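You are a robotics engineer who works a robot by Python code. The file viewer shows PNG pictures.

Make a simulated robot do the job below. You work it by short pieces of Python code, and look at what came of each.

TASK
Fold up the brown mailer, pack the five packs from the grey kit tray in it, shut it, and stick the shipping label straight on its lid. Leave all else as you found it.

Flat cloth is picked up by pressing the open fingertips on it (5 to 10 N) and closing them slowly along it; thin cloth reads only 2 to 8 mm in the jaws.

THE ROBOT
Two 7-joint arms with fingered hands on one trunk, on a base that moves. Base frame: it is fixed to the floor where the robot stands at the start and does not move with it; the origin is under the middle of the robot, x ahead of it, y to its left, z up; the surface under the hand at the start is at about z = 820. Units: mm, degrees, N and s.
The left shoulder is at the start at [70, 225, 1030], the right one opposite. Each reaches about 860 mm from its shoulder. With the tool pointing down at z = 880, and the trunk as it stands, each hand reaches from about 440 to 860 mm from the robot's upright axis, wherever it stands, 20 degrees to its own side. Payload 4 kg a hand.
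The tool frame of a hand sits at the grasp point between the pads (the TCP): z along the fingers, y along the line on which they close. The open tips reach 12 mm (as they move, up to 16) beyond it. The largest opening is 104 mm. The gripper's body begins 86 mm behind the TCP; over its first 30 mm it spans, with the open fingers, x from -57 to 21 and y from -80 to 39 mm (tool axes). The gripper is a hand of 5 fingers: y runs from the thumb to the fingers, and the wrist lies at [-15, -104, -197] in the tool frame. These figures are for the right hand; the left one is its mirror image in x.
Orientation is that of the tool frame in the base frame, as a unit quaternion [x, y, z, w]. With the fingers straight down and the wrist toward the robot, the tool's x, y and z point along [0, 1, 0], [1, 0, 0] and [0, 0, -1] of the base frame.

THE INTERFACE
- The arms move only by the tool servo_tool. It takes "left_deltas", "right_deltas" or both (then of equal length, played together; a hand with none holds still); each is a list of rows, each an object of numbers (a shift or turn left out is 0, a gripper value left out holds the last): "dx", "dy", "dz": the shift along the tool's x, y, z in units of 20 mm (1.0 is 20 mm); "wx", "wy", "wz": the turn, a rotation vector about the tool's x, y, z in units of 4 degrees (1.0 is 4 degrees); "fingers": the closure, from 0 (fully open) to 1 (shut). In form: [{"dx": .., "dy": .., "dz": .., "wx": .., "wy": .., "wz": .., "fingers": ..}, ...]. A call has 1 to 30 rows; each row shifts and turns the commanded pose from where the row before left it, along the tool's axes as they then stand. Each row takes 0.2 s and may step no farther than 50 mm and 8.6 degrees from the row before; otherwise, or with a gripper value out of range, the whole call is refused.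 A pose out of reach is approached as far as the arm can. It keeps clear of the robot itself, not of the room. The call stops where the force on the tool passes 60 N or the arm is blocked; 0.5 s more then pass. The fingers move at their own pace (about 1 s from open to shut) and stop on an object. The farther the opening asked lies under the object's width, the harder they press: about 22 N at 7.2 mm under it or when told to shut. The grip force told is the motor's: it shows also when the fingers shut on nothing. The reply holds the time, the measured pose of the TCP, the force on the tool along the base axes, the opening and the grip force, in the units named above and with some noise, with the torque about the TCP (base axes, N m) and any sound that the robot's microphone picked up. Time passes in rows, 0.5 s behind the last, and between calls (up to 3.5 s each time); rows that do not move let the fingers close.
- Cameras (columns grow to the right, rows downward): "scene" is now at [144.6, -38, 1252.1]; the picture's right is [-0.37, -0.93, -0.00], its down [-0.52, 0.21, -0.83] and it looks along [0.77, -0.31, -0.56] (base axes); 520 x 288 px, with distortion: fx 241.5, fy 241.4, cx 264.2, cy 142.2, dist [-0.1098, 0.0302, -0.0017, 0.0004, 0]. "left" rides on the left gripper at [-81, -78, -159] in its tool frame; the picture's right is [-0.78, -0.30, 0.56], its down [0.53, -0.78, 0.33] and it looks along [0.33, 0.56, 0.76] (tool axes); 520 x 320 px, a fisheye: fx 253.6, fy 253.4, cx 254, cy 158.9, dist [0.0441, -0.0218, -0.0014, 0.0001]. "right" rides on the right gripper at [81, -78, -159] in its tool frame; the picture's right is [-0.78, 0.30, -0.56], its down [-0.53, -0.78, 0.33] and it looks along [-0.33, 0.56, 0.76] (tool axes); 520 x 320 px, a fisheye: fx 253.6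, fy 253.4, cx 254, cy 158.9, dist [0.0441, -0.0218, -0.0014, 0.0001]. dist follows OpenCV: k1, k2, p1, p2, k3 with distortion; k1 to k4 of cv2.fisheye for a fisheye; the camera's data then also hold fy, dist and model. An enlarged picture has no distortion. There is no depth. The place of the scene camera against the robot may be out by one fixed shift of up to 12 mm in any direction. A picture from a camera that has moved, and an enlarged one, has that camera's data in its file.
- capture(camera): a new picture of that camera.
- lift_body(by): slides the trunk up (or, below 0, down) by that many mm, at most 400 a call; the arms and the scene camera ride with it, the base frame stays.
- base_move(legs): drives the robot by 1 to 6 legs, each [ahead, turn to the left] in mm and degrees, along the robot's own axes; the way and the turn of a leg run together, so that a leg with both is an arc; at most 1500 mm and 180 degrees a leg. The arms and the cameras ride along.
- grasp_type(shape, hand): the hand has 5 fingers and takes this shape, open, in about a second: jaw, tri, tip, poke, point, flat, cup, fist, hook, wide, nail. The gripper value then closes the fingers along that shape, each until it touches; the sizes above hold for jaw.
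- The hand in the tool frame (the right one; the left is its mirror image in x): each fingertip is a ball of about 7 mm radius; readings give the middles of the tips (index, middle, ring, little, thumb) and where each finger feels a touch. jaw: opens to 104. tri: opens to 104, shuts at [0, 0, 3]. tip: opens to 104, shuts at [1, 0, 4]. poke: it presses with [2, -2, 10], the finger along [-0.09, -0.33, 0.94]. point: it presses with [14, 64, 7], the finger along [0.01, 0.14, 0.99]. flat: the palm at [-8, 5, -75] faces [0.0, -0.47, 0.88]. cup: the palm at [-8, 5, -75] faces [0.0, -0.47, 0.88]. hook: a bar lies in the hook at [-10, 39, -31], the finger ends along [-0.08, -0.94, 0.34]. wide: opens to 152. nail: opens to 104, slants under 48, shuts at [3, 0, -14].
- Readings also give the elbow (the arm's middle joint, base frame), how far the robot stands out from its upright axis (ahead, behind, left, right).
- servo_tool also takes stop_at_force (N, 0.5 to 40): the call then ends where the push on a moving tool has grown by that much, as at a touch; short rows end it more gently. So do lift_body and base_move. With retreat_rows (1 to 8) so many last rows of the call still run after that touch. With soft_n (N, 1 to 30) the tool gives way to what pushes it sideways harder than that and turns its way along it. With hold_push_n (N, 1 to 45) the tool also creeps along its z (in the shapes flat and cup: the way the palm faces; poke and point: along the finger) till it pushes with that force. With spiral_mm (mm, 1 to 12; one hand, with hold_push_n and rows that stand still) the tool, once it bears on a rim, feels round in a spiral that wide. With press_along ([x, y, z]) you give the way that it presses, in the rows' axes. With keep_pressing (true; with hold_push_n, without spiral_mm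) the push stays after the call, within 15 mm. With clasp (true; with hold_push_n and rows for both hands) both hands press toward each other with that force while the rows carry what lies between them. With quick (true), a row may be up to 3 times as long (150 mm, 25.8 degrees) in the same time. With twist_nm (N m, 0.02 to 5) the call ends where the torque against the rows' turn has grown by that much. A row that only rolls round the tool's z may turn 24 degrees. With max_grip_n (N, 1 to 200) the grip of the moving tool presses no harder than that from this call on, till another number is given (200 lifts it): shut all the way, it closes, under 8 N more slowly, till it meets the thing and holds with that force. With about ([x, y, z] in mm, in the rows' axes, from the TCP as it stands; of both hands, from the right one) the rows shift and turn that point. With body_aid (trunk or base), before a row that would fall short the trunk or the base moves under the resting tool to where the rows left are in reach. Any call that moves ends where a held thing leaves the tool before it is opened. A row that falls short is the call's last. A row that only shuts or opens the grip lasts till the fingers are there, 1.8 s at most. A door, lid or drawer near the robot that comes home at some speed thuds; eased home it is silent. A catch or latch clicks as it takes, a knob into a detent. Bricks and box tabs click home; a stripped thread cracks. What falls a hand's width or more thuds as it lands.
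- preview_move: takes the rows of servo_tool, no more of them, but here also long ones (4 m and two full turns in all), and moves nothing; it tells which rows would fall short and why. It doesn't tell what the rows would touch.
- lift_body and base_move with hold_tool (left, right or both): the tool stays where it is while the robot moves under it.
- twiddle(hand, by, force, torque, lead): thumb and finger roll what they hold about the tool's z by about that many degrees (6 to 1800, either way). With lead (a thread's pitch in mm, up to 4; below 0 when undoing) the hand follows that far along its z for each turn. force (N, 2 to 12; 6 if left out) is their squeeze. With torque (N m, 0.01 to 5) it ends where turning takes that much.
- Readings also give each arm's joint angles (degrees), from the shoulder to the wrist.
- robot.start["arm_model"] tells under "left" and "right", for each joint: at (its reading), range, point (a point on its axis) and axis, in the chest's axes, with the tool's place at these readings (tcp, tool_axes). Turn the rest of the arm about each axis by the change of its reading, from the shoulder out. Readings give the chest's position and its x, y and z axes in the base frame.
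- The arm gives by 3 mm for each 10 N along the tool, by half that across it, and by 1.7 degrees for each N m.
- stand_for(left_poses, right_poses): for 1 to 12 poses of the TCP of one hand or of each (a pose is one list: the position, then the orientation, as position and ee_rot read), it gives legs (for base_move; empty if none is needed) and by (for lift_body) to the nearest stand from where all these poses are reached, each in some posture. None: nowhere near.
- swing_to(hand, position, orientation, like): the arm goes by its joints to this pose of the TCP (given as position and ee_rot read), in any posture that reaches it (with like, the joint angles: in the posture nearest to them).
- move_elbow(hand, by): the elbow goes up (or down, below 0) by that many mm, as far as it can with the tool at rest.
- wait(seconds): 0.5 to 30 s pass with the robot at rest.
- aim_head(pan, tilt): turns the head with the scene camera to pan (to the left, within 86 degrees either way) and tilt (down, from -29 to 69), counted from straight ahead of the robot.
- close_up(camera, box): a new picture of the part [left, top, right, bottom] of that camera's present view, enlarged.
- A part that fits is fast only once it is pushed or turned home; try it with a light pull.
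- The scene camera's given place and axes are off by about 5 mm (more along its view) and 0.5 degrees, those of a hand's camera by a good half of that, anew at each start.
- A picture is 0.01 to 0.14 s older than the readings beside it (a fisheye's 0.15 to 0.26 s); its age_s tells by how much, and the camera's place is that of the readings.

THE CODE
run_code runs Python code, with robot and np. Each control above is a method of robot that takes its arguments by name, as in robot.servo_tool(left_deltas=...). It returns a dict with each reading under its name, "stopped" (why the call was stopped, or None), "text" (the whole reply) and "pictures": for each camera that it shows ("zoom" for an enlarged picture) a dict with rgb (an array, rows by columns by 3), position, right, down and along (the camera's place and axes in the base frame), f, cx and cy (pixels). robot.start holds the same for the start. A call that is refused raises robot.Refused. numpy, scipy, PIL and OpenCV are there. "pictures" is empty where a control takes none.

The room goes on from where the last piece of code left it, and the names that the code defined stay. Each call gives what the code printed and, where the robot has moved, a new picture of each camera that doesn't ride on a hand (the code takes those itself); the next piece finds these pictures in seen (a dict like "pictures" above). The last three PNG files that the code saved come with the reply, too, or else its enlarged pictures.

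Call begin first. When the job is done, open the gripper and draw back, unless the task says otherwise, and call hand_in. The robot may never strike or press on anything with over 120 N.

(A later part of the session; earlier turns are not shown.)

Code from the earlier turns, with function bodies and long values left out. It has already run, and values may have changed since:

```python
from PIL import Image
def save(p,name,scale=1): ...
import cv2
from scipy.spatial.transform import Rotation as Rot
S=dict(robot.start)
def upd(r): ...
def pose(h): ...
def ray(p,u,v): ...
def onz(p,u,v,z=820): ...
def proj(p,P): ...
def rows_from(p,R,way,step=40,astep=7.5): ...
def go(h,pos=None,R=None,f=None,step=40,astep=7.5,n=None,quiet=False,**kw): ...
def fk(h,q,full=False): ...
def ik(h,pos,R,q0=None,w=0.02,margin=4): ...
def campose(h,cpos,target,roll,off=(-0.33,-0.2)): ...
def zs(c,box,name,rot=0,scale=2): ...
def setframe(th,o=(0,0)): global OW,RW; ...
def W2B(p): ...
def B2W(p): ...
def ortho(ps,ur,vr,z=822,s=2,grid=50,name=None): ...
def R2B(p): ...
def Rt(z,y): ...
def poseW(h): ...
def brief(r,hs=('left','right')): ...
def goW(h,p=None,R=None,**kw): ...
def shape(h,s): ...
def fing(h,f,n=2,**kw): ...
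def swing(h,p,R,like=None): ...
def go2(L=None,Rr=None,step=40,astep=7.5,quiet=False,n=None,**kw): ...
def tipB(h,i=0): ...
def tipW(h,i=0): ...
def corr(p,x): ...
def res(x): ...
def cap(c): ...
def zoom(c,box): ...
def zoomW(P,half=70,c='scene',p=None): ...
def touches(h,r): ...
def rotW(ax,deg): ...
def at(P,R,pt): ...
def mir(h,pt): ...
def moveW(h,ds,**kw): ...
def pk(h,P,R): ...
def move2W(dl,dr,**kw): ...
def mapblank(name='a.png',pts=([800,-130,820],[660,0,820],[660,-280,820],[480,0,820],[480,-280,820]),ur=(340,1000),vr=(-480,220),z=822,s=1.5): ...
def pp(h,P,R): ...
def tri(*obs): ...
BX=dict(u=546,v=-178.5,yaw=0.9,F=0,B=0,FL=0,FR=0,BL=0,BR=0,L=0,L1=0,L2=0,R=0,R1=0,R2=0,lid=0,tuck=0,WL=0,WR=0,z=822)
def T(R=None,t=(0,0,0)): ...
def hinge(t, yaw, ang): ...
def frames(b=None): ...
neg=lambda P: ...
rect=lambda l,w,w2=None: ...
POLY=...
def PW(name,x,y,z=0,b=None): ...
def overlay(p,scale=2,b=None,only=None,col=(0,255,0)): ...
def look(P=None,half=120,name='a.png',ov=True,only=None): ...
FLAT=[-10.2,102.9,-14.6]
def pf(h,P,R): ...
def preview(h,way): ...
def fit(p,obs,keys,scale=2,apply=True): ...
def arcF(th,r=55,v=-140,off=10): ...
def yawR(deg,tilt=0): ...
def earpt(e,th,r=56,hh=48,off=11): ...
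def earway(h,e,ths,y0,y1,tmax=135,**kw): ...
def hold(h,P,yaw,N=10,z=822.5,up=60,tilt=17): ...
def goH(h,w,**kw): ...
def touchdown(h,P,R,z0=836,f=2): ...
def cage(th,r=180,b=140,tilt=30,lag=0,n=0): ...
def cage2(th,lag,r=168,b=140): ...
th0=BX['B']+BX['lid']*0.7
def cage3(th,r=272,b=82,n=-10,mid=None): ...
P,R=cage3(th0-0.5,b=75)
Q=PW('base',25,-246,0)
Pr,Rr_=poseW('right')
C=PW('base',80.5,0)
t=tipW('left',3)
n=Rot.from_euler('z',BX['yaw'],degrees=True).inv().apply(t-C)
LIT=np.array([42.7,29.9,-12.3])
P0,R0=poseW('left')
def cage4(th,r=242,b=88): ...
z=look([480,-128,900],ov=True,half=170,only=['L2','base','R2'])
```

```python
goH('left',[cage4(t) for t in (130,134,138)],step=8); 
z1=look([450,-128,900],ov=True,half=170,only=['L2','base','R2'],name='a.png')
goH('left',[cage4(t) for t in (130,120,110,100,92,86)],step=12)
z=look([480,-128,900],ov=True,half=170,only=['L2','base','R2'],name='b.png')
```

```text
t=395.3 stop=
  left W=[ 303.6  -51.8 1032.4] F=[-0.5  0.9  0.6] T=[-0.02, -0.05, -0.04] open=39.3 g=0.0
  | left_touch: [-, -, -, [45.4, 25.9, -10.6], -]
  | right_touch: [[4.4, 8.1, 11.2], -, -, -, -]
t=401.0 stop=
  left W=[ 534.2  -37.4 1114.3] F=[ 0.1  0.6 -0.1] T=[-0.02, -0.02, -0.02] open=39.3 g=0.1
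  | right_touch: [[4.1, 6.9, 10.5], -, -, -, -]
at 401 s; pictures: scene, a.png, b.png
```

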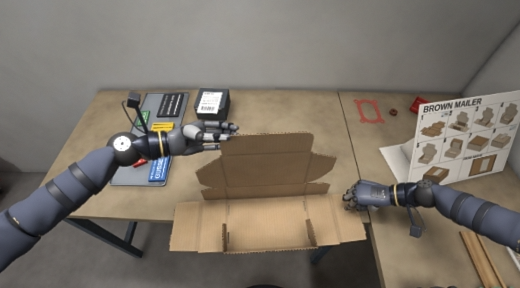

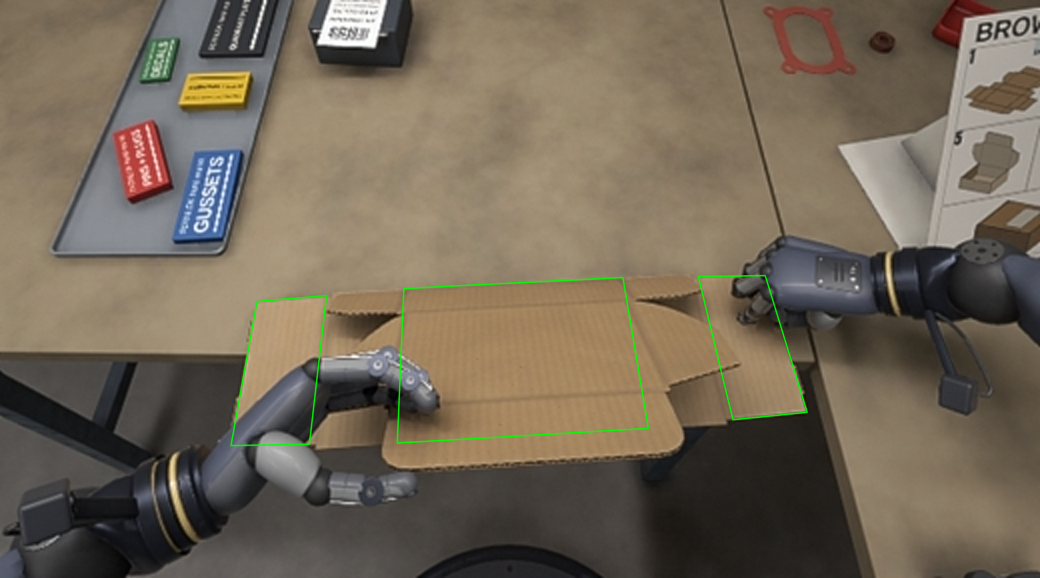

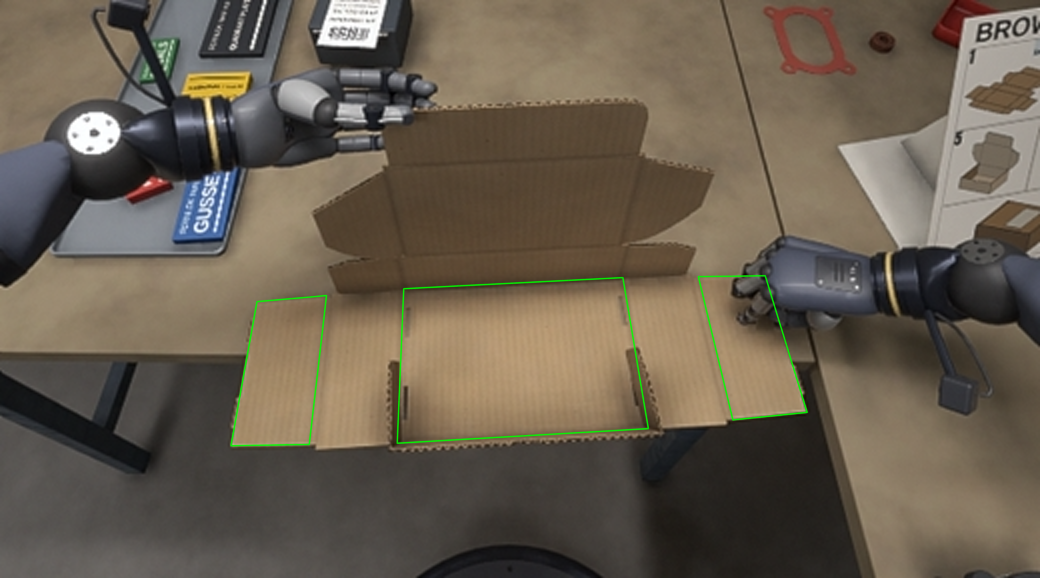

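```python
BX.update(B=88,lid=0)
fit(z,[('lid',155,112,386,167),('lid',155,-112,642,155),('BL',75,-60,328,266),('BR',75,60,696,247),('WR',69,122,713,172),('WL',69,-122,314,213)],['B','lid','WL','WR'])
BX0=dict(BX); BX.update(B=134)
fit(z1,[('BL',75,-60,326,311),('BR',75,60,700,292),('lid',155,-112,668,390)],['B','lid'],apply=False); BX.update(BX0)
P,R=poseW('left'); goH('left',[(P+[0,70,0],R),(P+[-20,150,0],R)],step=20); print(S['left_joint angles'])
z=look([480,-128,900],ov=True,half=170)
```

```text
{'B': 87.5, 'lid': 1.4, 'WL': 19.7, 'WR': -0.9} res [-2.5 -0.8  2.  -0.4 -0.6 -0.7  0.5  0.1  0.6 -0.2 -1.9  0.5]
{'B': 133.2, 'lid': 5.8} res [ 0.2  0.2  2.4 -0.2  0.1  0. ]
t=403.2 stop=
  left W=[ 515.8  113.9 1114.2] F=[ 0.   0.  -0.4] T=[-0.01, -0.0, 0.02] open=39.3 g=0.0
  | right_touch: [[4.1, 6.4, 12.3], -, -, -, -]
[5.8, 63.3, -20.8, 98.3, 140.6, -50.7, 31.0]
at 403 s; pictures: scene, a.png
```

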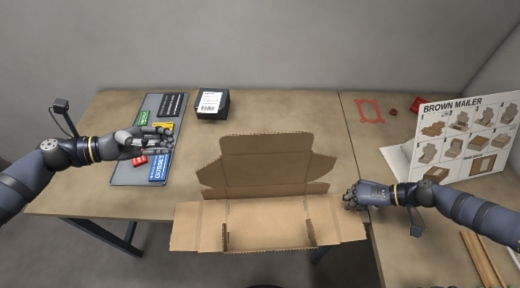

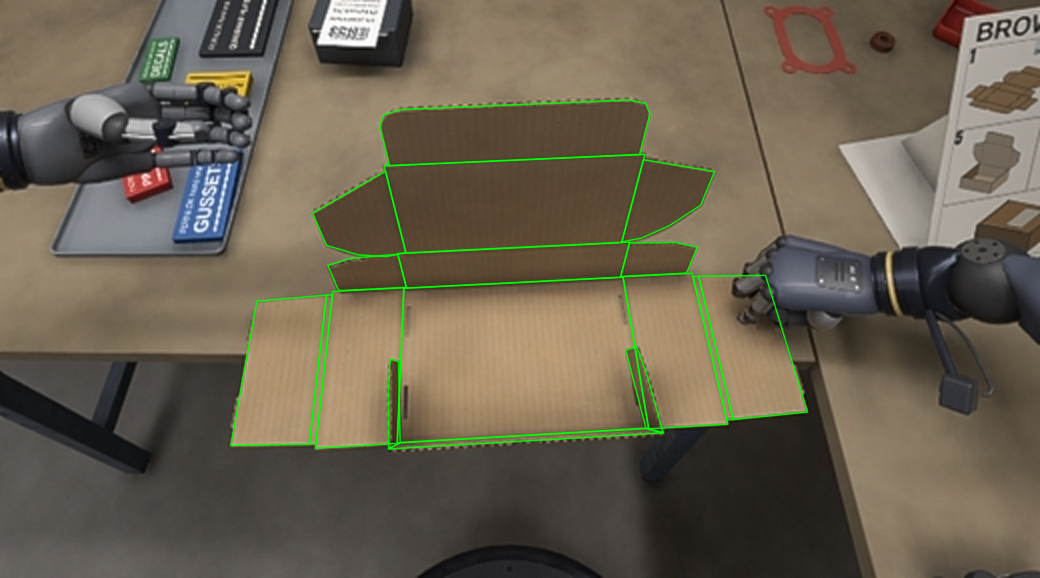

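```python
Q=PW('base',-77-16,215,0); print(Q)
Rl_=yawR(-60)
goH('left',[([430,130,1000],Rl_)]); print(S['left_joint angles'],B2W(S['left_elbow']))
shape('left','poke')
goH('left',[(pk('left',[Q[0],Q[1],880],Rl_),Rl_),(pk('left',[Q[0],Q[1],821],Rl_),Rl_)],step=20)
r=moveW('left',[[3,0.3,0]]*14+[[0,0,0]]*2); brief(r)
r=moveW('left',[[-8,0,0],[-4,0,20],[0,0,40]])
z=look([480,-128,900],ov=True,half=170,only=['L2','base','R2'])
```

```text
[328.7  82.6 822. ]
t=407.1 stop=
  left W=[ 428.1  128.6 1001.3] F=[ 0.9 -0.9 -0.4] T=[-0.01, -0.03, -0.03] open=39.3 g=0.0
  | right_touch: [[3.9, 6.8, 10.7], -, -, -, -]
[5.1, 73.2, -27.6, 125.3, 78.9, -47.9, -25.8] [ 148.2  412.8 1250.4]
t=411.4 stop=
  left W=[333.5  84.4 822.1] F=[-0.  -0.9 -0.9] T=[-0.05, 0.0, -0.01] open=0.0 g=0.1
  | right_touch: [[3.5, 6.7, 11.5], -, -, -, -]
t=414.7 stop=
  left W=[373.3  89.4 823.7] F=[-1.   0.1 -0.3] T=[-0.01, -0.0, -0.01] open=0.0 g=0.1
  right W=[ 477.3 -374.5  830.5] F=[ 0.5 -1.2 16.6] T=[0.18, 0.04, -0.03] open=0.1 g=0.0
  | left_touch: [[3.5, 5.7, -0.1], -, -, -, -]
  | right_touch: [[4.5, 7.6, 11.2], -, -, -, -]
at 416 s; pictures: scene, a.png
```

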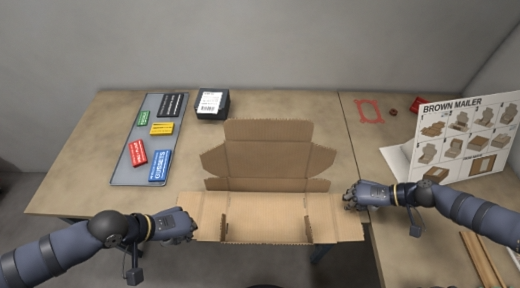

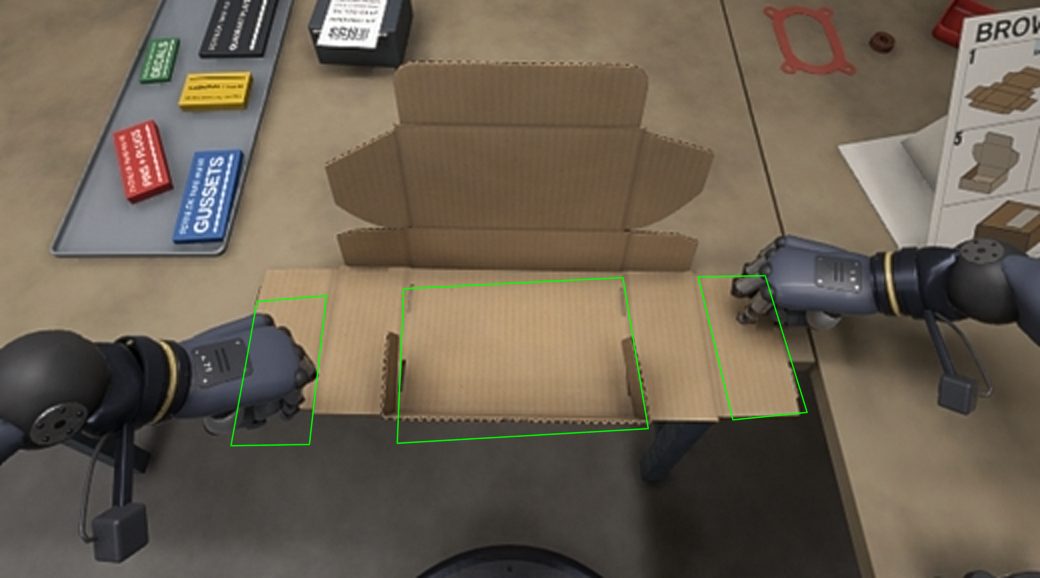

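```python
fit(z,[('L2',76,-74,267,270),('R2',76,-74,799,413),('R',79,-81,719,421),('lid',155,112,399,124),('lid',155,-112,642,127),('BL',75,-60,338,234),('BR',75,60,697,239)],['u','v','yaw','B','lid'])
BODY=[((-10,28,-82),12,'mcp2'),((-28,22,-85),12,'mcp3'),((-45,12,-90),12,'mcp4'),((8,28,-82),12,'mcp1'),((-2,-3,-100),24,'palm'),((-33,-5,-102),24,'palm2'),((-2,-30,-120),26,'palm3'),((-30,-30,-122),26,'palm4'),((-15,-58,-142),38,'cuff'),((-15,-104,-197),48,'wrist'),((91,-95,-182),34,'cam'),((3,-24,-78),19,'thenar')]
CURL=[((-10,24,-33),10,'pip2'),((-27,20,-37),10,'pip3'),((-42,12,-46),10,'pip4'),((-10,0,-32),9,'dip2'),((-27,-2,-38),9,'dip3')]
HAND={'point':BODY+CURL+[((13,55,-15),9,'dip1'),((12,46,-38),10,'pip1'),((10,37,-60),9,'prox1'),((19,33,-27),9,'th'),((17,13,-24),10,'thip'),((12,-16,-42),14,'thmcp')],
      'poke':BODY+CURL+[((4,8,-13),9,'dip1'),((6,17,-36),10,'pip1'),((10,0,-39),9,'th'),((10,-20,-24),10,'thip'),((6,-42,-46),14,'thmcp')]}
def segd(p,a,b):
    t=np.clip((p-a)@(b-a)/((b-a)@(b-a)),0,1); return np.linalg.norm(p-a-t*(b-a))
def clear(h,sh,P,R,b=None,skip=(),top=3):
    f=frames(b); out=[]
    for c,rad,nm in HAND[sh]:
        X=np.array(P)+R.apply(mir(h,c))
        for k,poly in POLY.items():
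            if k in skip: continue
            l=np.linalg.solve(f[k],np.r_[X,1])[:3]; pl=np.array(poly,np.float32)
            d=cv2.pointPolygonTest(pl,(float(l[0]),float(l[1])),True)
            out.append((round(float(np.hypot(min(d,0),l[2]+1)-rad-1.3),1),nm,k))
    return sorted(out)[:top]
def bear(h,e,th,r=57,hh=54):
    sg=1 if h=='left' else -1
    R=yawR(sg*np.interp(th,[0,60,90,130],[-95,-70,-50,-25])+BX['yaw'],np.interp(th,[40,90,130],[0,-15,-25]))
    return (pp(h,earpt(e,th,r=r,hh=hh),R),R)
for th in (-20,0,30,50,70,90,110,130):
    w=bear('left','BL',th); print(th,w[0],clear('left','point',*w,b=dict(BX,BL=max(th,0))))
```

```text
{'u': 454.4, 'v': -123.4, 'yaw': 0.0, 'B': 81.5, 'lid': 2.3} res [-0.4 -0.3  1.6  1.1  0.  -0.8 -4.3 -0.6  2.7 -0.6 -1.3 -0.4  1.8 -0.4]
-20 [592.  107.4 871.8] [(18.1, 'dip1', 'BL'), (20.5, 'th', 'BL'), (25.7, 'pip1', 'BL')]
0 [573.4 114.6 874.6] [(0.1, 'dip1', 'BL'), (14.0, 'th', 'BL'), (18.5, 'pip1', 'BL')]
30 [530.2 115.3 879. ] [(2.2, 'dip1', 'BL'), (17.0, 'th', 'BL'), (20.0, 'mcp1', 'WL')]
50 [503.6 105.6 884.9] [(3.3, 'dip1', 'BL'), (11.8, 'mcp2', 'WL'), (19.0, 'mcp1', 'WL')]
70 [479.   88.  893.3] [(3.3, 'dip1', 'BL'), (6.3, 'mcp3', 'WL'), (12.2, 'mcp2', 'WL')]
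90 [459.1  63.  900.7] [(3.0, 'dip1', 'BL'), (7.2, 'mcp4', 'WL'), (11.4, 'mcp3', 'WL')]
110 [448.9  34.6 905.8] [(2.6, 'dip1', 'BL'), (12.1, 'mcp4', 'WL'), (18.4, 'palm2', 'WL')]
130 [448.1   5.5 909.8] [(1.9, 'dip1', 'BL'), (16.8, 'mcp4', 'WL'), (17.4, 'pip1', 'BL')]
at 416 s; pictures: none, as the robot has not moved
```

```python
Q=PW('base',14,-25,0)
Pr,Rr_=poseW('right')
goH('right',[(Pr+[0,0,40],Rr_),(Pr+[-15,0,115],Rr_),(pk('right',[Q[0]-5,Q[1],945],yawR(75,17)),yawR(75,17))],quiet=True,step=30)
print(clear('right','poke',pk('right',[Q[0],Q[1],830],yawR(75,17)),yawR(75,17),skip=('base',)))
hold('right',Q,75,N=14,up=40)
shape('left','point')
w0=bear('left','BL',-22)
goH('left',[([480,190,900],yawR(-85)),(w0[0]+[0,50,10],w0[1]),w0],quiet=True,step=30)
for seg in (range(0,61,15),range(75,136,15)):
    goH('left',[bear('left','BL',t) for t in seg],step=9,quiet=True); r=upd(robot.wait(seconds=0.5)); brief(r)
z1=look([480,-128,880],ov=True,half=130,only=['base'],name='a.png')
w=[bear('left','BL',t) for t in (120,100,85,70)]
goH('left',w+[(w[-1][0]+[-10,70,40],w[-1][1])],step=14)
z=look([480,-128,880],ov=True,half=130,only=['base'],name='b.png')
```

```text
[(19.9, 'thmcp', 'FR'), (22.3, 'cuff', 'FR'), (22.8, 'pip4', 'B')]
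t=421.9 stop=
  right W=[ 470.5 -148.9  832.7] F=[-0.6 -1.7 13.9] T=[0.11, 0.06, 0.03] open=0.1 g=0.0
  | right_touch: [[5.1, 3.6, 11.7], -, -, -, -]
t=430.8 stop=
  left W=[490.8  99.  889.2] F=[ 1.   1.5 -0.7] T=[0.02, -0.0, 0.08] open=96.1 g=0.1
  right W=[ 469.7 -145.5  831.6] F=[-1.7  0.5 14. ] T=[-0.03, 0.12, -0.01] open=0.1 g=0.1
  | left_touch: [[-19.2, 67.6, -2.1], -, -, -, -]
  | right_touch: [[6.6, -6.8, 7.2], -, -, -, -]
t=434.8 stop=
  left W=[451.5  -0.4 909. ] F=[-1.2  2.2  1.3] T=[-0.13, -0.08, 0.11] open=0.0 g=0.0
  right W=[ 469.8 -145.7  831.9] F=[-1.9  0.9 14.2] T=[-0.02, 0.11, -0.03] open=0.1 g=0.1
  | left_touch: [[-16.8, 66.4, -18.1], [2.9, 37.1, -80.7], -, -, -]
  | right_touch: [[7.2, -6.4, 7.0], -, -, -, -]
t=438.3 stop=
  left W=[467.3 160.5 933.4] F=[ 0.5 -0.3 -0.4] T=[0.02, -0.02, 0.03] open=96.0 g=0.1
  | right_touch: [[7.0, -7.5, 7.2], -, -, -, -]
at 438 s; pictures: scene, a.png, b.png
```

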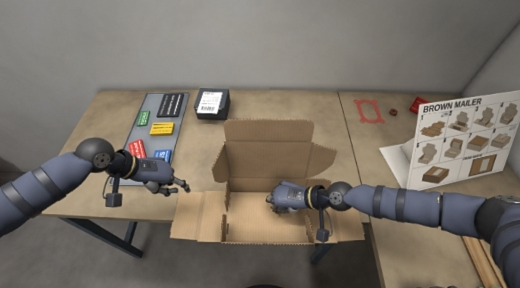

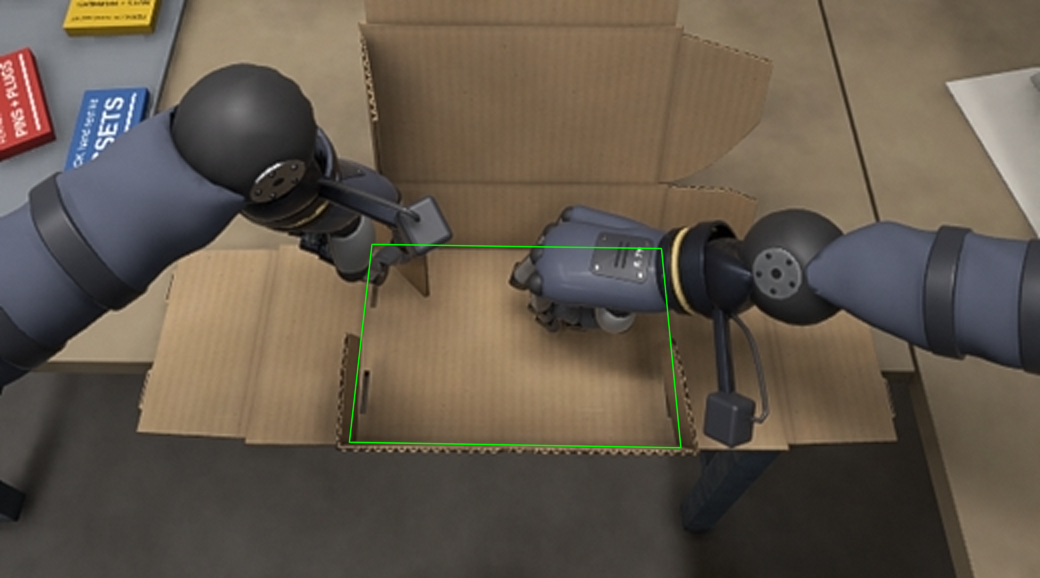

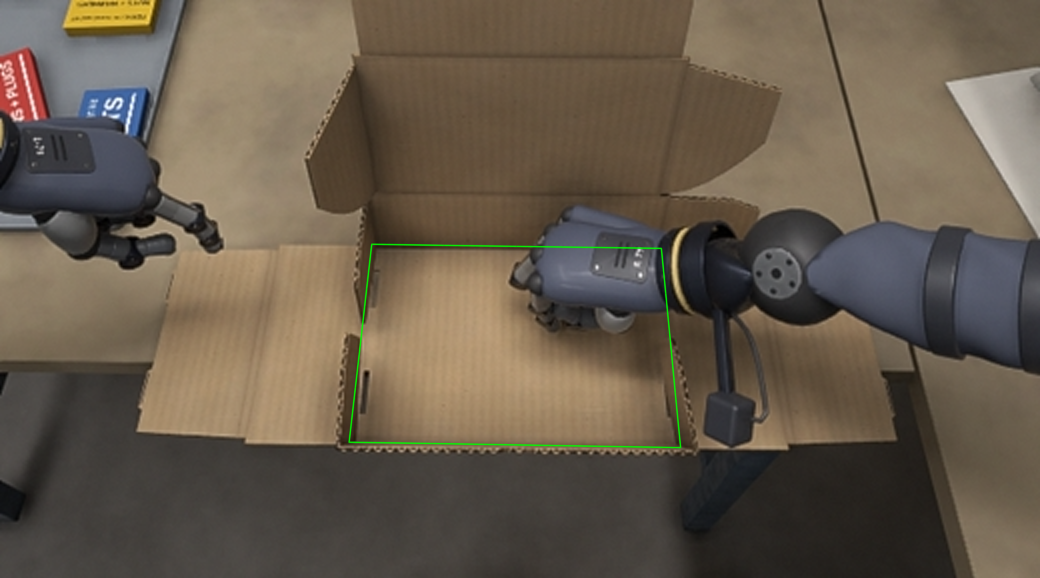

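```python
BX.update(WL=55,BL=90)
fit(z,[('L2',76,74,138,431),('R2',76,-74,895,440),('L',79,-81,281,245),('lid',155,112,357,56),('lid',155,-112,688,58),('BR',75,60,759,207),('WL',69,-122,307,157),('WR',69,122,782,89),('lid',0,112,373,194)],['u','v','yaw','B','lid','WL','WR'])
def bear(h,e,th,r=54,hh=56):
    sg=1 if h=='left' else -1
    R=yawR(sg*np.interp(th,[0,30,60,90,130],[-88,-75,-50,-35,-25])+BX['yaw'],np.interp(th,[30,80,130],[12,3,-18]))
    return (pp(h,earpt(e,th,r=r,hh=hh),R),R)
for th in (-20,0,30,50,70,90,110,133):
    w=bear('right','BR',th); print(th,w[0],[clear('right','point',*w,b=dict(BX,BR=max(th,0),B=B_),skip=('BR',),top=2) for B_ in (80,95)])
q,e,a=ik('right',W2B(bear('right','BR',-20)[0]),RW*bear('right','BR',-20)[1]); pts=fk('right',q,True)[2]; print(q,B2W(pts[3]),B2W(pts[5]))
```

```text
{'u': 454.3, 'v': -124.7, 'yaw': 0.3, 'B': 84.6, 'lid': -2.0, 'WL': 67.7, 'WR': -1.2} res [-0.8  0.4  2.8 -0.4 -1.1 -1.8 -3.6 -2.2  0.3 -1.5  2.2  1.8 -0.8  2.3 -1.4  0.4  3.3 -1.1]
-20 [ 582.1 -352.8  862.9] [[(26.9, 'mcp1', 'WR'), (28.5, 'pip1', 'WR')], [(45.8, 'pip1', 'WR'), (47.9, 'mcp1', 'WR')]]
0 [ 564.4 -359.9  864.6] [[(31.6, 'pip1', 'WR'), (33.0, 'mcp1', 'WR')], [(38.8, 'pip1', 'WR'), (41.0, 'mcp1', 'WR')]]
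30 [ 522.  -359.6  867.3] [[(43.5, 'mcp2', 'WR'), (43.7, 'dip1', 'WR')], [(30.4, 'pip1', 'WR'), (31.7, 'mcp1', 'WR')]]
50 [ 487.  -348.   872.7] [[(51.5, 'dip1', 'WR'), (54.4, 'pip1', 'WR')], [(29.4, 'mcp2', 'WR'), (31.0, 'pip1', 'WR')]]
70 [ 460.7 -327.8  877.8] [[(57.2, 'dip1', 'WR'), (59.3, 'dip1', 'B')], [(34.4, 'mcp2', 'WR'), (35.4, 'mcp3', 'WR')]]
90 [ 444.7 -303.5  884.9] [[(37.6, 'th', 'FR'), (39.3, 'thip', 'FR')], [(34.7, 'mcp3', 'WR'), (37.6, 'th', 'FR')]]
110 [ 440.9 -280.   894. ] [[(20.9, 'thip', 'FR'), (28.5, 'th', 'FR')], [(20.9, 'thip', 'FR'), (27.0, 'mcp4', 'WR')]]
133 [ 446.8 -254.2  902.1] [[(24.1, 'thip', 'FR'), (33.5, 'thmcp', 'FR')], [(11.4, 'mcp3', 'WR'), (11.5, 'mcp4', 'WR')]]
[  46.7   42.2  -71.3   57.7  124.9  -60.4 -100.3] [ 323.  -553.4 1177.3] [ 592.7 -496.2 1034.2]
at 438 s; pictures: none, as the robot has not moved
```

```python
def bear(h,e,th,r=54,hh=56):
    sg=1 if h=='left' else -1
    R=yawR(sg*np.interp(th,[0,30,60,90,130],[-78,-70,-50,-35,-25])+BX['yaw'],np.interp(th,[30,80,130],[12,3,-18]))
    return (pp(h,earpt(e,th,r=r,hh=hh),R),R)
Pr,Rr_=poseW('right')
goH('right',[(Pr+[0,0,40],Rr_),(Pr+[-15,0,115],Rr_),([430,-350,950],yawR(78,12))],quiet=True,step=30)
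shape('left','poke'); shape('right','point')
Q=PW('base',12,25,0); Rl_=yawR(-35,17)
for dz in (0,50,110): print(clear('left','poke',pk('left',[Q[0]-dz*0.3,Q[1],830+dz],Rl_),Rl_,skip=('base',)))
goH('left',[([400,80,950],Rl_),(pk('left',[Q[0]-35,Q[1],945],Rl_),Rl_)],quiet=True,step=30)
hold('left',Q,-35,N=14,up=30)
w0=bear('right','BR',-22); R=w0[1]
way=[(pp('right',PW('base',20,-212,95),R),R),(pp('right',PW('base',112,-205,85),R),R),w0]
for w in way: print(clear('right','point',*w))
```

```text
[(15.0, 'cuff', 'FL'), (25.5, 'palm4', 'FL'), (31.9, 'cuff', 'F')]
[(41.1, 'thmcp', 'F'), (54.0, 'palm2', 'WL'), (54.8, 'thmcp', 'FL')]
[(68.3, 'mcp4', 'WL'), (70.3, 'thmcp', 'F'), (70.9, 'palm2', 'WL')]
t=451.4 stop=
  left W=[465.1 -99.1 832.2] F=[-1.1  2.  12.8] T=[-0.08, -0.01, -0.03] open=0.0 g=0.0
  | left_touch: [[-4.9, 1.7, 9.0], -, -, -, -]
[(77.8, 'dip1', 'BR'), (83.9, 'dip1', 'WR'), (87.4, 'pip1', 'WR')]
[(39.8, 'dip1', 'BR'), (42.2, 'pip1', 'WR'), (43.7, 'dip1', 'WR')]
[(12.1, 'th', 'BR'), (16.7, 'thip', 'BR'), (17.0, 'dip1', 'BR')]
at 451 s; pictures: scene
```

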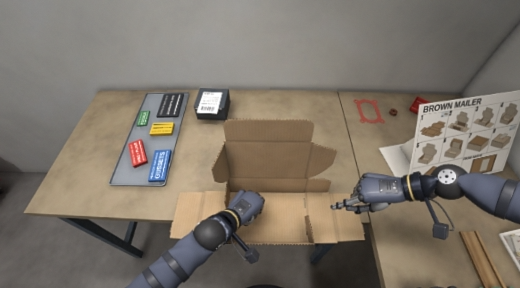

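```python
goH('right',way,step=20); print(B2W(fk('right',S['right_joint angles'],True)[2][5]),B2W(S['right_elbow']))
for seg in (range(0,61,15),range(75,136,15)):
    goH('right',[bear('right','BR',t) for t in seg],step=9,quiet=True); r=upd(robot.wait(seconds=0.5)); brief(r)
z1=look([480,-128,880],ov=True,half=130,only=['base'],name='a.png')
w=[bear('right','BR',t) for t in (120,100,85,70)]
goH('right',w+[(w[-1][0]+[-30,-30,50],w[-1][1])],step=14)
z=look([480,-128,880],ov=True,half=130,only=['base'],name='b.png')
```

```text
t=454.9 stop=
  right W=[ 572.9 -357.5  865. ] F=[-0.6  0.3  0.3] T=[-0.01, -0.04, 0.02] open=0.1 g=0.0
  | left_touch: [[-5.1, 3.7, 11.7], -, -, -, -]
[ 559.1 -498.4 1036.8] [ 308.3 -580.3 1191.7]
t=459.1 stop=
  left W=[463.9 -99.2 832.2] F=[-3.8  4.3 13.7] T=[-0.08, -0.02, -0.02] open=0.0 g=0.0
  right W=[ 471.9 -338.   874.6] F=[-0.4 -0.9 -0.8] T=[-0.01, 0.03, -0.06] open=0.1 g=0.2
  | left_touch: [[-5.4, 3.9, 11.0], -, -, -, -]
  | right_touch: [[20.2, 64.9, -0.1], -, -, -, -]
t=462.8 stop=
  left W=[463.8 -99.2 832.5] F=[-3.6  3.3 13.8] T=[-0.1, -0.02, -0.02] open=0.0 g=0.2
  right W=[ 448.9 -250.5  902.4] F=[-1.2 -1.7  1.4] T=[0.08, -0.1, -0.06] open=0.1 g=0.1
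  | left_touch: [[-5.2, 4.3, 10.7], -, -, -, -]
  | right_touch: [[14.9, 67.0, -13.8], -, -, -, -]
t=466.7 stop=
  right W=[ 429.5 -356.6  927.2] F=[ 0.4 -0.1  0.8] T=[0.0, 0.02, 0.01] open=96.2 g=0.1
  | left_touch: [[-6.1, 0.9, 8.6], -, -, -, -]
at 467 s; pictures: scene, a.png, b.png
```

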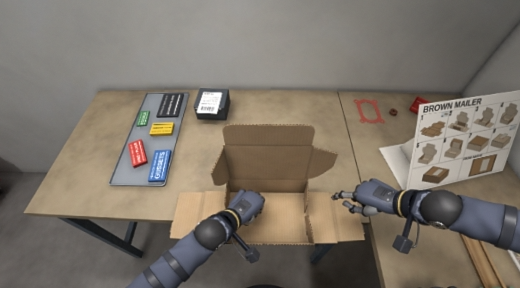

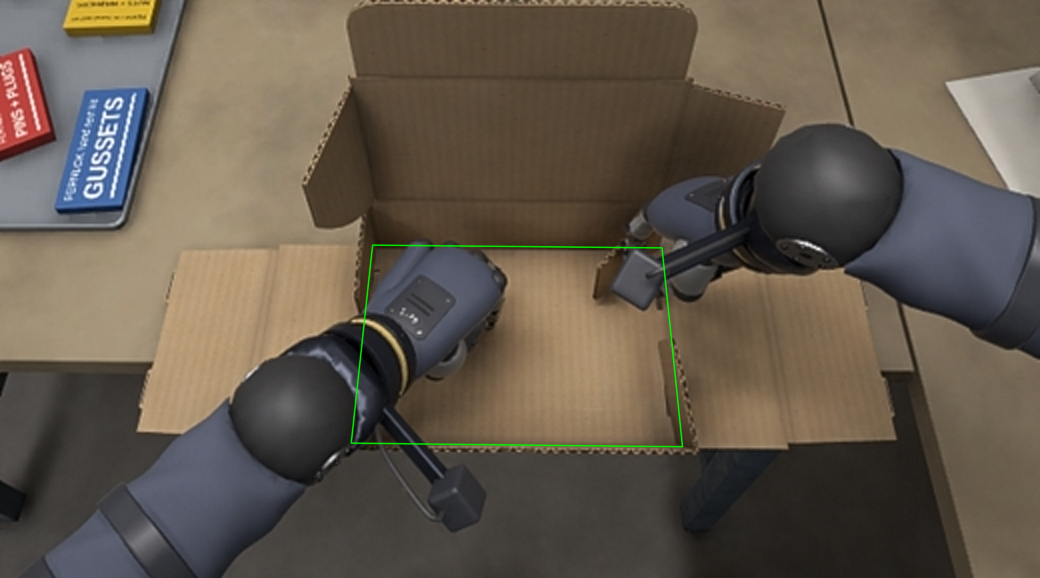

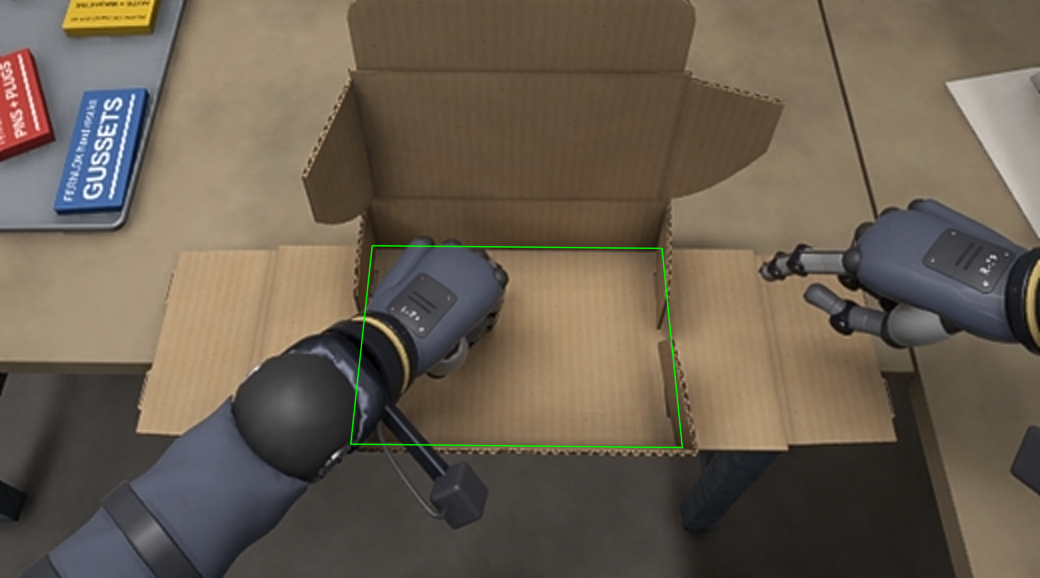

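```python
BX.update(BR=98,BL=90,B=88)
fit(z,[('lid',155,112,351,71),('lid',155,-112,690,72),('WL',69,-122,303,176),('WR',69,122,784,102),('BR',75,60,668,293),('BR',75,5,659,329),('BL',75,-60,355,289),('lid',0,112,373,198),('F',78,120.5,696,454),('FR',75,-60,672,340)],['B','lid','WL','WR','BR','BL','F','FR'])
z=look([470,-230,870],55); pr=cap('right'); Image.fromarray(overlay(pr,2)).save('b.png')
print(BX)
```

```text
{'B': 85.1, 'lid': 2.0, 'WL': 66.7, 'WR': -0.7, 'BR': 95.8, 'BL': 89.4, 'F': 72.4, 'FR': 98.2} res [-1.1 -1.9  0.1 -0.2 -0.6  1.6 -0.8  0.2  0.2  1.  -0.1 -1.7 -0.   2.4  2.6 -3.7  2.5  0.7 -0.2 -1.2]
{'u': 454.3, 'v': -124.7, 'yaw': 0.3, 'F': 72.4, 'B': 85.1, 'FL': 88.6, 'FR': 98.2, 'BL': 89.4, 'BR': 95.8, 'L': 0, 'L1': 0, 'L2': 0, 'R': 0, 'R1': 0, 'R2': 0, 'lid': 2.0, 'tuck': 0, 'WL': 66.7, 'WR': -0.7, 'z': 822}
at 467 s; pictures: a.png, b.png
```

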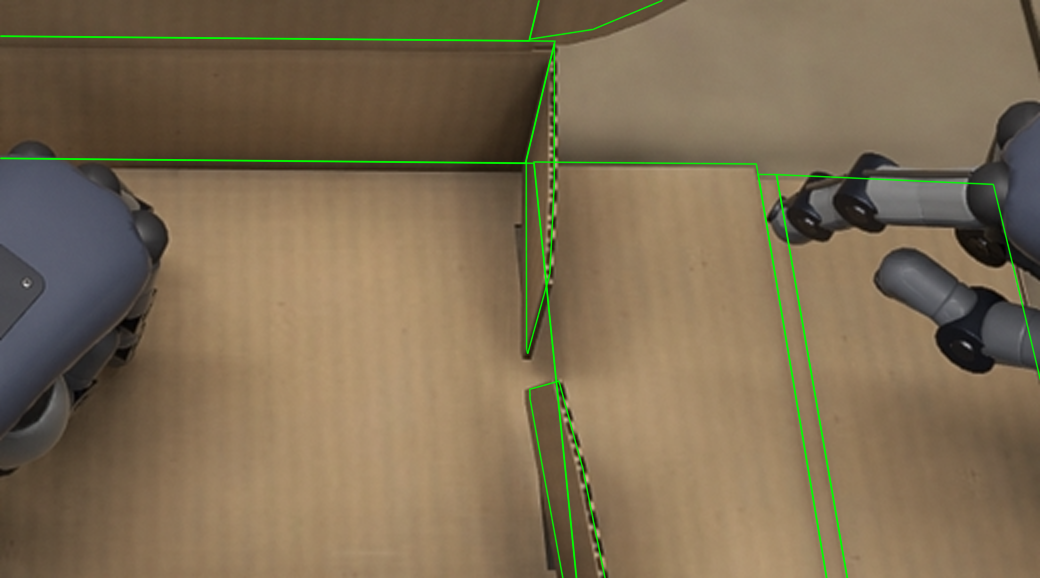

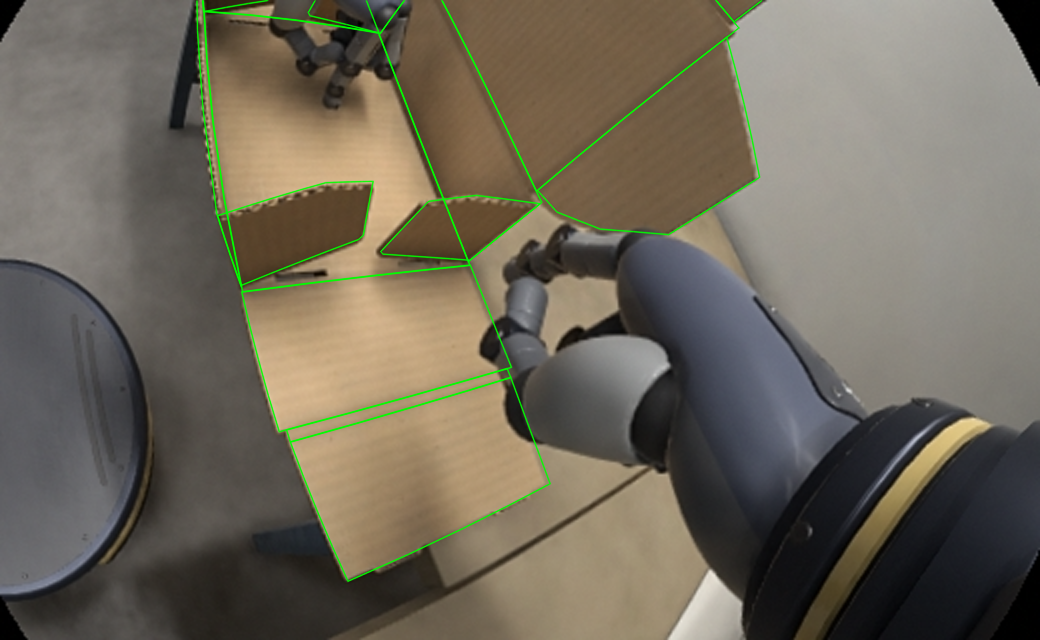

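```python
HAND['flat']=BODY+[((11,92,-19),9,'i'),((-10,103,-15),9,'m'),((-32,89,-16),9,'r'),((-56,67,-30),9,'l'),((42,56,-47),10,'th'),((35,30,-58),11,'thip'),((25,0,-75),15,'thmcp'),((10,62,-48),10,'ipip'),((-10,68,-48),10,'mpip'),((-30,58,-50),10,'rpip'),((-50,43,-58),10,'lpip')]
def sidept(s,th,r,a,off=10):
    sg=1 if s=='R' else -1
    return PW(s,r,sg*a,-off,dict(BX,**{s:th}))
def sideA(h,s,th):
    sg=1 if h=='right' else -1
    R=yawR(sg*np.interp(th,[20,55,80],[15,40,85])+BX['yaw'],np.interp(th,[20,55,90],[0,8,0]))
    a=np.interp(th,[15,50,80],[-50,-35,-5]); r=np.interp(th,[0,50,80],[85,80,62]); off=np.interp(th,[0,20,50,80],[25,28,24,12])
    return (pf(h,sidept(s,th,r,a,off),R),R)
q=None
for th in (-8,0,15,30,45,55,65,80,90):
    w=sideA('right','R',th); b=dict(BX,R=max(th,0)); q,e,a=ik('right',W2B(w[0]),RW*w[1],q); pts=fk('right',q,True)[2]
    print(th,w[0]+w[1].apply(FLAT),clear('right','flat',*w,b=b,top=3),round(e,1),B2W(pts[3]),B2W(pts[5]))
```

```text
-8 [ 405.4 -329.2  785.4] [(-4.0, 'mpip', 'R2'), (-3.1, 'mpip', 'R1'), (-0.2, 'mpip', 'R')] 0.0 [  12.7 -569.  1130. ] [ 206.7 -388.4  968. ]
0 [ 405.4 -333.5  797. ] [(-1.7, 'l', 'R2'), (0.5, 'mpip', 'R2'), (3.0, 'mpip', 'R1')] 0.0 [  13.2 -577.  1138. ] [ 206.7 -392.7  979.6]
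15 [ 405.4 -336.2  817.3] [(-3.1, 'mpip', 'R2'), (1.4, 'rpip', 'R2'), (5.4, 'ipip', 'R')] 0.0 [  14.4 -587.9 1149.8] [ 206.7 -395.4  999.9]
30 [ 411.8 -332.8  839.9] [(-6.5, 'mpip', 'R2'), (2.7, 'ipip', 'R2'), (3.6, 'rpip', 'R2')] 0.0 [  35.  -614.6 1174.3] [ 215.5 -419.  1014.1]
45 [ 418.2 -322.8  861.5] [(0.6, 'ipip', 'R2'), (2.8, 'i', 'R'), (3.5, 'i', 'R1')] 0.0 [  67.  -640.2 1203.1] [ 232.9 -449.4 1022.5]
55 [ 425.3 -310.5  872.5] [(1.8, 'i', 'R'), (2.7, 'i', 'R1'), (5.2, 'ipip', 'R2')] 0.0 [  93.7 -650.4 1215.1] [ 252.4 -463.3 1024.4]
65 [ 435.2 -294.6  878.7] [(3.8, 'i', 'R'), (4.9, 'i', 'R1'), (6.4, 'm', 'R')] 0.1 [ 153.1 -660.2 1236.2] [ 321.2 -487.8 1039.9]
80 [ 450.1 -270.8  881. ] [(0.5, 'm', 'R'), (9.0, 'i', 'R'), (9.5, 'm', 'R1')] 0.0 [ 199.5 -632.3 1190.4] [ 437.2 -484.8 1055.2]
90 [ 450.  -260.2  884. ] [(0.6, 'm', 'R'), (9.5, 'm', 'R1'), (9.7, 'i', 'R')] 0.0 [ 204.6 -631.  1190.5] [ 437.7 -467.2 1066.6]
at 467 s; pictures: none, as the robot has not moved
```

```python
w0=sideA('right','R',-12); R=w0[1]
goH('right',[([390,-370,960],yawR(50))],quiet=True)
shape('right','flat')
goH('right',[(pf('right',[370,-329,900],R),R)]); print(S['right_joint angles'],B2W(S['right_elbow']))
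goH('right',[(pf('right',[355,-329,850],R),R),(pf('right',[355,-329,775],R),R)],step=20); print(S['right_joint angles'],B2W(S['right_elbow']))
goH('right',[w0],step=12)
for seg in ((0,10,20),(30,40,50)):
    goH('right',[sideA('right','R',t) for t in seg],step=7,quiet=True); r=upd(robot.wait(seconds=0.5)); brief(r)
BX.update(R=50)
z=look([450,-230,870],110,only=['base','R','R2'])
```

```text
t=470.1 stop=
  right W=[ 267.1 -345.6  884.8] F=[0.5 0.5 0.5] T=[-0.02, 0.0, -0.01] open=0.2 g=0.2
  | left_touch: [[-4.6, 3.9, 11.1], -, -, -, -]
[-4.0, 72.6, -76.6, 136.8, -32.5, -56.6, 89.0] [ 131.1 -657.3 1229.1]
t=472.6 stop=
  right W=[ 254.7 -349.3  760. ] F=[ 0.1 -0.1 -0.8] T=[0.01, -0.01, 0.0] open=0.2 g=0.1
  | left_touch: [[-5.2, 4.1, 11.2], -, -, -, -]
[-7.5, 58.7, -75.7, 111.3, -42.5, -46.2, 97.3] [ 116.4 -618.8 1161.6]
t=474.1 stop=
  right W=[ 302.8 -341.   764.7] F=[ 0.9 -0.1 -0.5] T=[0.0, 0.02, -0.05] open=0.2 g=0.0
  | left_touch: [[-4.8, 4.2, 10.7], -, -, -, -]
  | right_touch: [-, [-10.1, 75.0, -60.9], -, -, -]
t=476.5 stop=
  left W=[466.6 -99.8 830.8] F=[ 3.1  0.2 12.1] T=[-0.07, -0.05, 0.06] open=0.0 g=0.2
  right W=[ 304.  -354.7  807.8] F=[-2.1 -0.6 -2.7] T=[-0.06, 0.13, 0.01] open=96.0 g=0.1
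  | left_touch: [[-4.5, 4.8, 10.7], -, -, -, -]
  | right_touch: [[13.4, 87.6, -42.9], -, -, -, -]
t=480.1 stop=
  left W=[469.  -98.9 832.3] F=[ 5.5 -0.8 13. ] T=[-0.09, -0.06, 0.03] open=0.0 g=0.1
  right W=[ 335.8 -368.6  843.5] F=[ 0.6 -1.9 -0.1] T=[0.02, 0.01, -0.07] open=0.2 g=0.0
  | left_touch: [[-6.4, 4.1, 9.8], -, -, -, -]
  | right_touch: [[16.9, 98.4, -29.8], -, -, -, -]
at 480 s; pictures: scene, a.png
```

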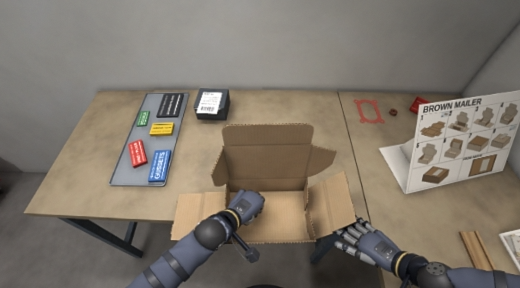

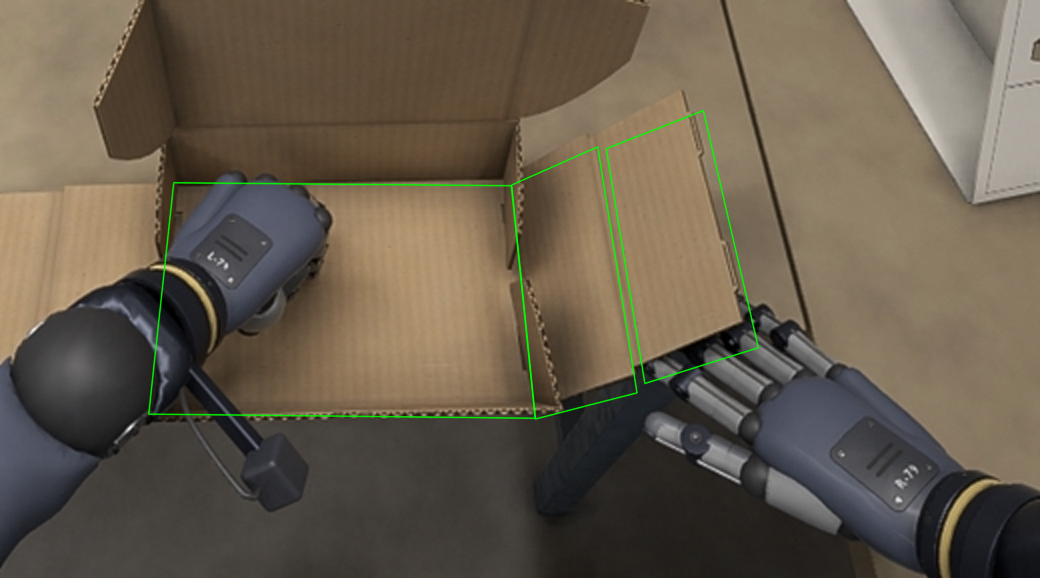

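```python
fit(z,[('L',79,-81,65,186),('R2',76,74,682,91),('R2',76,-74,742,322),('F',78,120.5,561,408),('lid',0,112,176,127),('WL',69,-122,95,105),('BR',0,76,519,119),('R',79,81,589,135)],['u','v','yaw','R','B'])
for seg in ((56,62,70),(78,84,89)):
    goH('right',[sideA('right','R',t) for t in seg],step=9,astep=5,quiet=True); r=upd(robot.wait(seconds=0.5)); brief(r)
print(S['right_joint angles'])
BX.update(R=89)
z=look([450,-200,870],110,only=['base','R','R2']); Image.fromarray(overlay(cap('left'),2)).save('b.png')
```

```text
{'u': 457.4, 'v': -126.7, 'yaw': 2.1, 'R': 55.8, 'B': 85.1} res [-0.7 -1.1  0.8 -2.6  1.5  0.8  1.   5.7  0.6 -3.4 -1.1  1.1 -0.2 -0.9 -2.3 -3.1]
t=483.4 stop=
  left W=[ 466.5 -101.1  832.2] F=[ 1.4 -1.2 13.3] T=[-0.09, 0.0, 0.02] open=0.0 g=0.0
  right W=[ 400.5 -378.7  857.7] F=[ 0.5 -1.7  0. ] T=[0.02, -0.0, -0.07] open=0.2 g=0.1
  | left_touch: [[-4.9, 2.5, 10.0], -, -, -, -]
  | right_touch: [-, [-7.0, 112.4, -16.9], -, -, -]
t=485.9 stop=
  left W=[ 466.2 -101.   830.6] F=[-1.6 -0.4 14.2] T=[-0.08, -0.02, 0.02] open=0.0 g=0.0
  right W=[ 442.1 -366.4  869.2] F=[ 0.7 -1.3  0.5] T=[0.03, -0.0, -0.06] open=0.2 g=0.0
  | left_touch: [[-5.3, 3.4, 10.7], -, -, -, -]
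  | right_touch: [-, [-6.6, 115.4, -20.7], -, -, -]
[81.4, 56.5, -136.0, 97.8, -34.4, 21.4, 79.3]
at 486 s; pictures: scene, a.png, b.png
```

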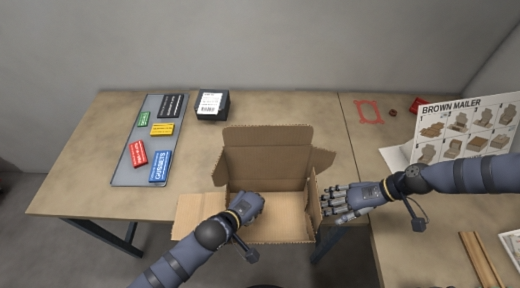

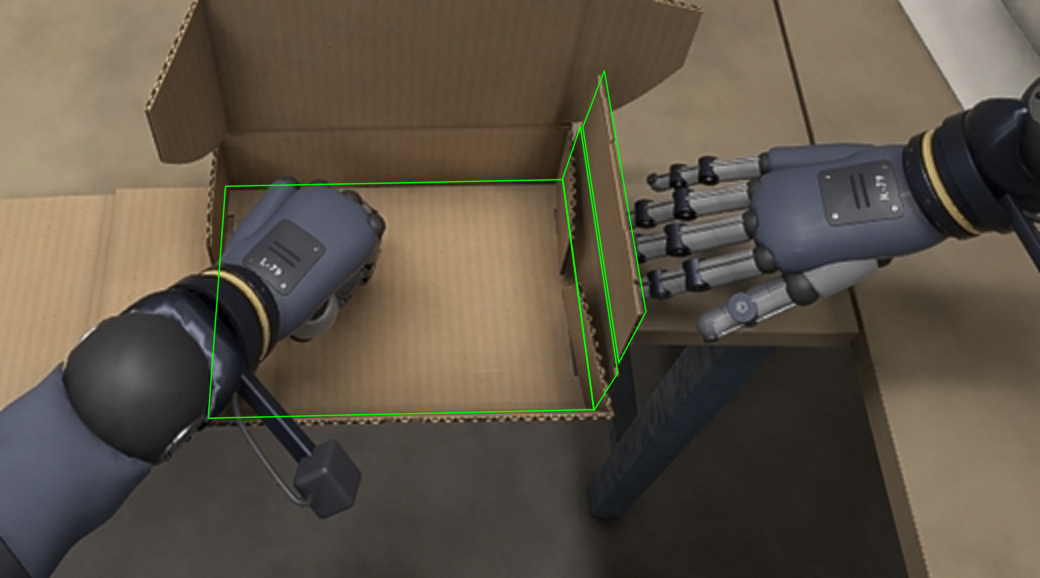

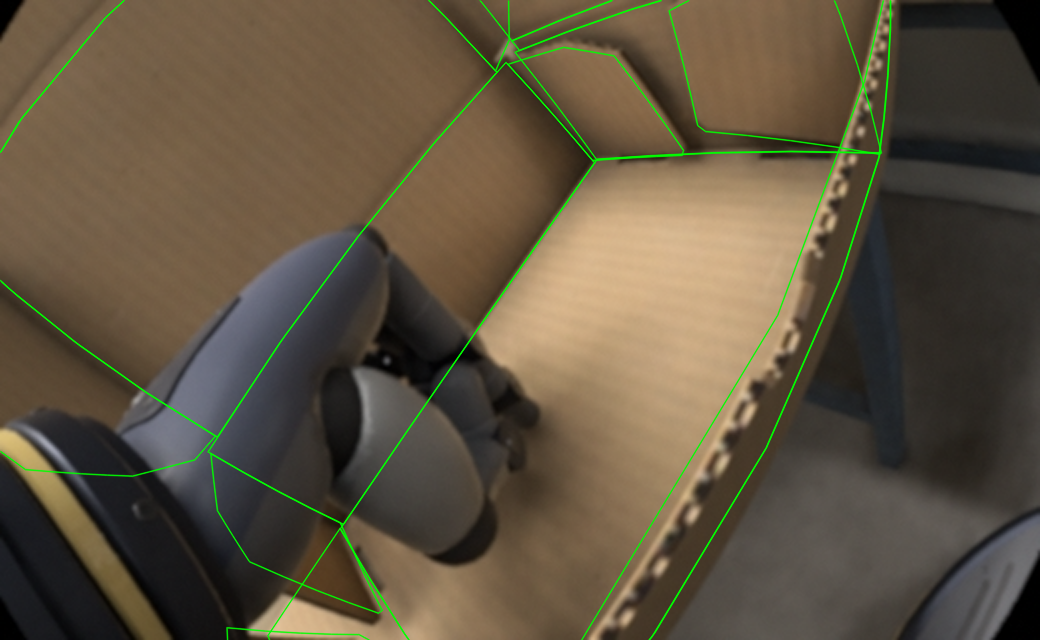

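```python
def rollpt(s,psi,r=58,off=11,a=0):
    sg=1 if s=='L' else -1; t=np.radians(psi)
    return PW('base',a,sg*(120.5-r*np.sin(t)+off*np.cos(t)),79+r*np.cos(t)+off*np.sin(t))
R=yawR(88+BX['yaw'],0)
goH('right',[(pf('right',PW('base',-3,-138,70),R),R),(pf('right',rollpt('R',-6,a=-3),R),R)],step=10)
for seg in ((5,15,25),(35,45,55)):
    goH('right',[(pf('right',rollpt('R',t,a=-3),R),R) for t in seg],step=6,quiet=True); r=upd(robot.wait(seconds=0.5)); brief(r)
BX.update(R=90,R1=28,R2=27)
z=look([450,-200,890],90,only=['base','R','R2']); save(cap('left'),'b.png',2)
```

```text
t=489.1 stop=
  right W=[ 449.8 -367.2  941.3] F=[ 0.6 -0.4 -0.4] T=[0.02, 0.03, 0.0] open=0.2 g=0.1
  | left_touch: [[-4.1, 6.3, 10.4], -, -, -, -]
  | right_touch: [-, [-5.6, 114.4, -18.8], -, -, -]
t=491.3 stop=
  left W=[463.8 -98.6 831.9] F=[-2.6  1.  14.6] T=[-0.1, -0.08, -0.01] open=0.0 g=0.1
  right W=[ 449.9 -336.4  944.5] F=[ 0.6 -1.1  0.4] T=[0.05, 0.02, -0.05] open=0.2 g=0.1
  | left_touch: [[-3.3, 7.1, 10.7], -, -, -, -]
  | right_touch: [-, [-5.4, 115.9, -18.5], -, -, -]
t=493.4 stop=
  left W=[463.7 -98.5 831.9] F=[-3.3  1.4 13.5] T=[-0.09, -0.07, -0.02] open=0.0 g=0.0
  right W=[ 445.6 -308.8  927.2] F=[-1.5 -1.9  1.6] T=[0.08, -0.02, 0.01] open=0.2 g=0.1
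  | left_touch: [[-3.9, 6.6, 10.9], -, -, -, -]
  | right_touch: [-, [-9.1, 111.7, -17.0], -, -, -]
at 493 s; pictures: scene, a.png, b.png
```

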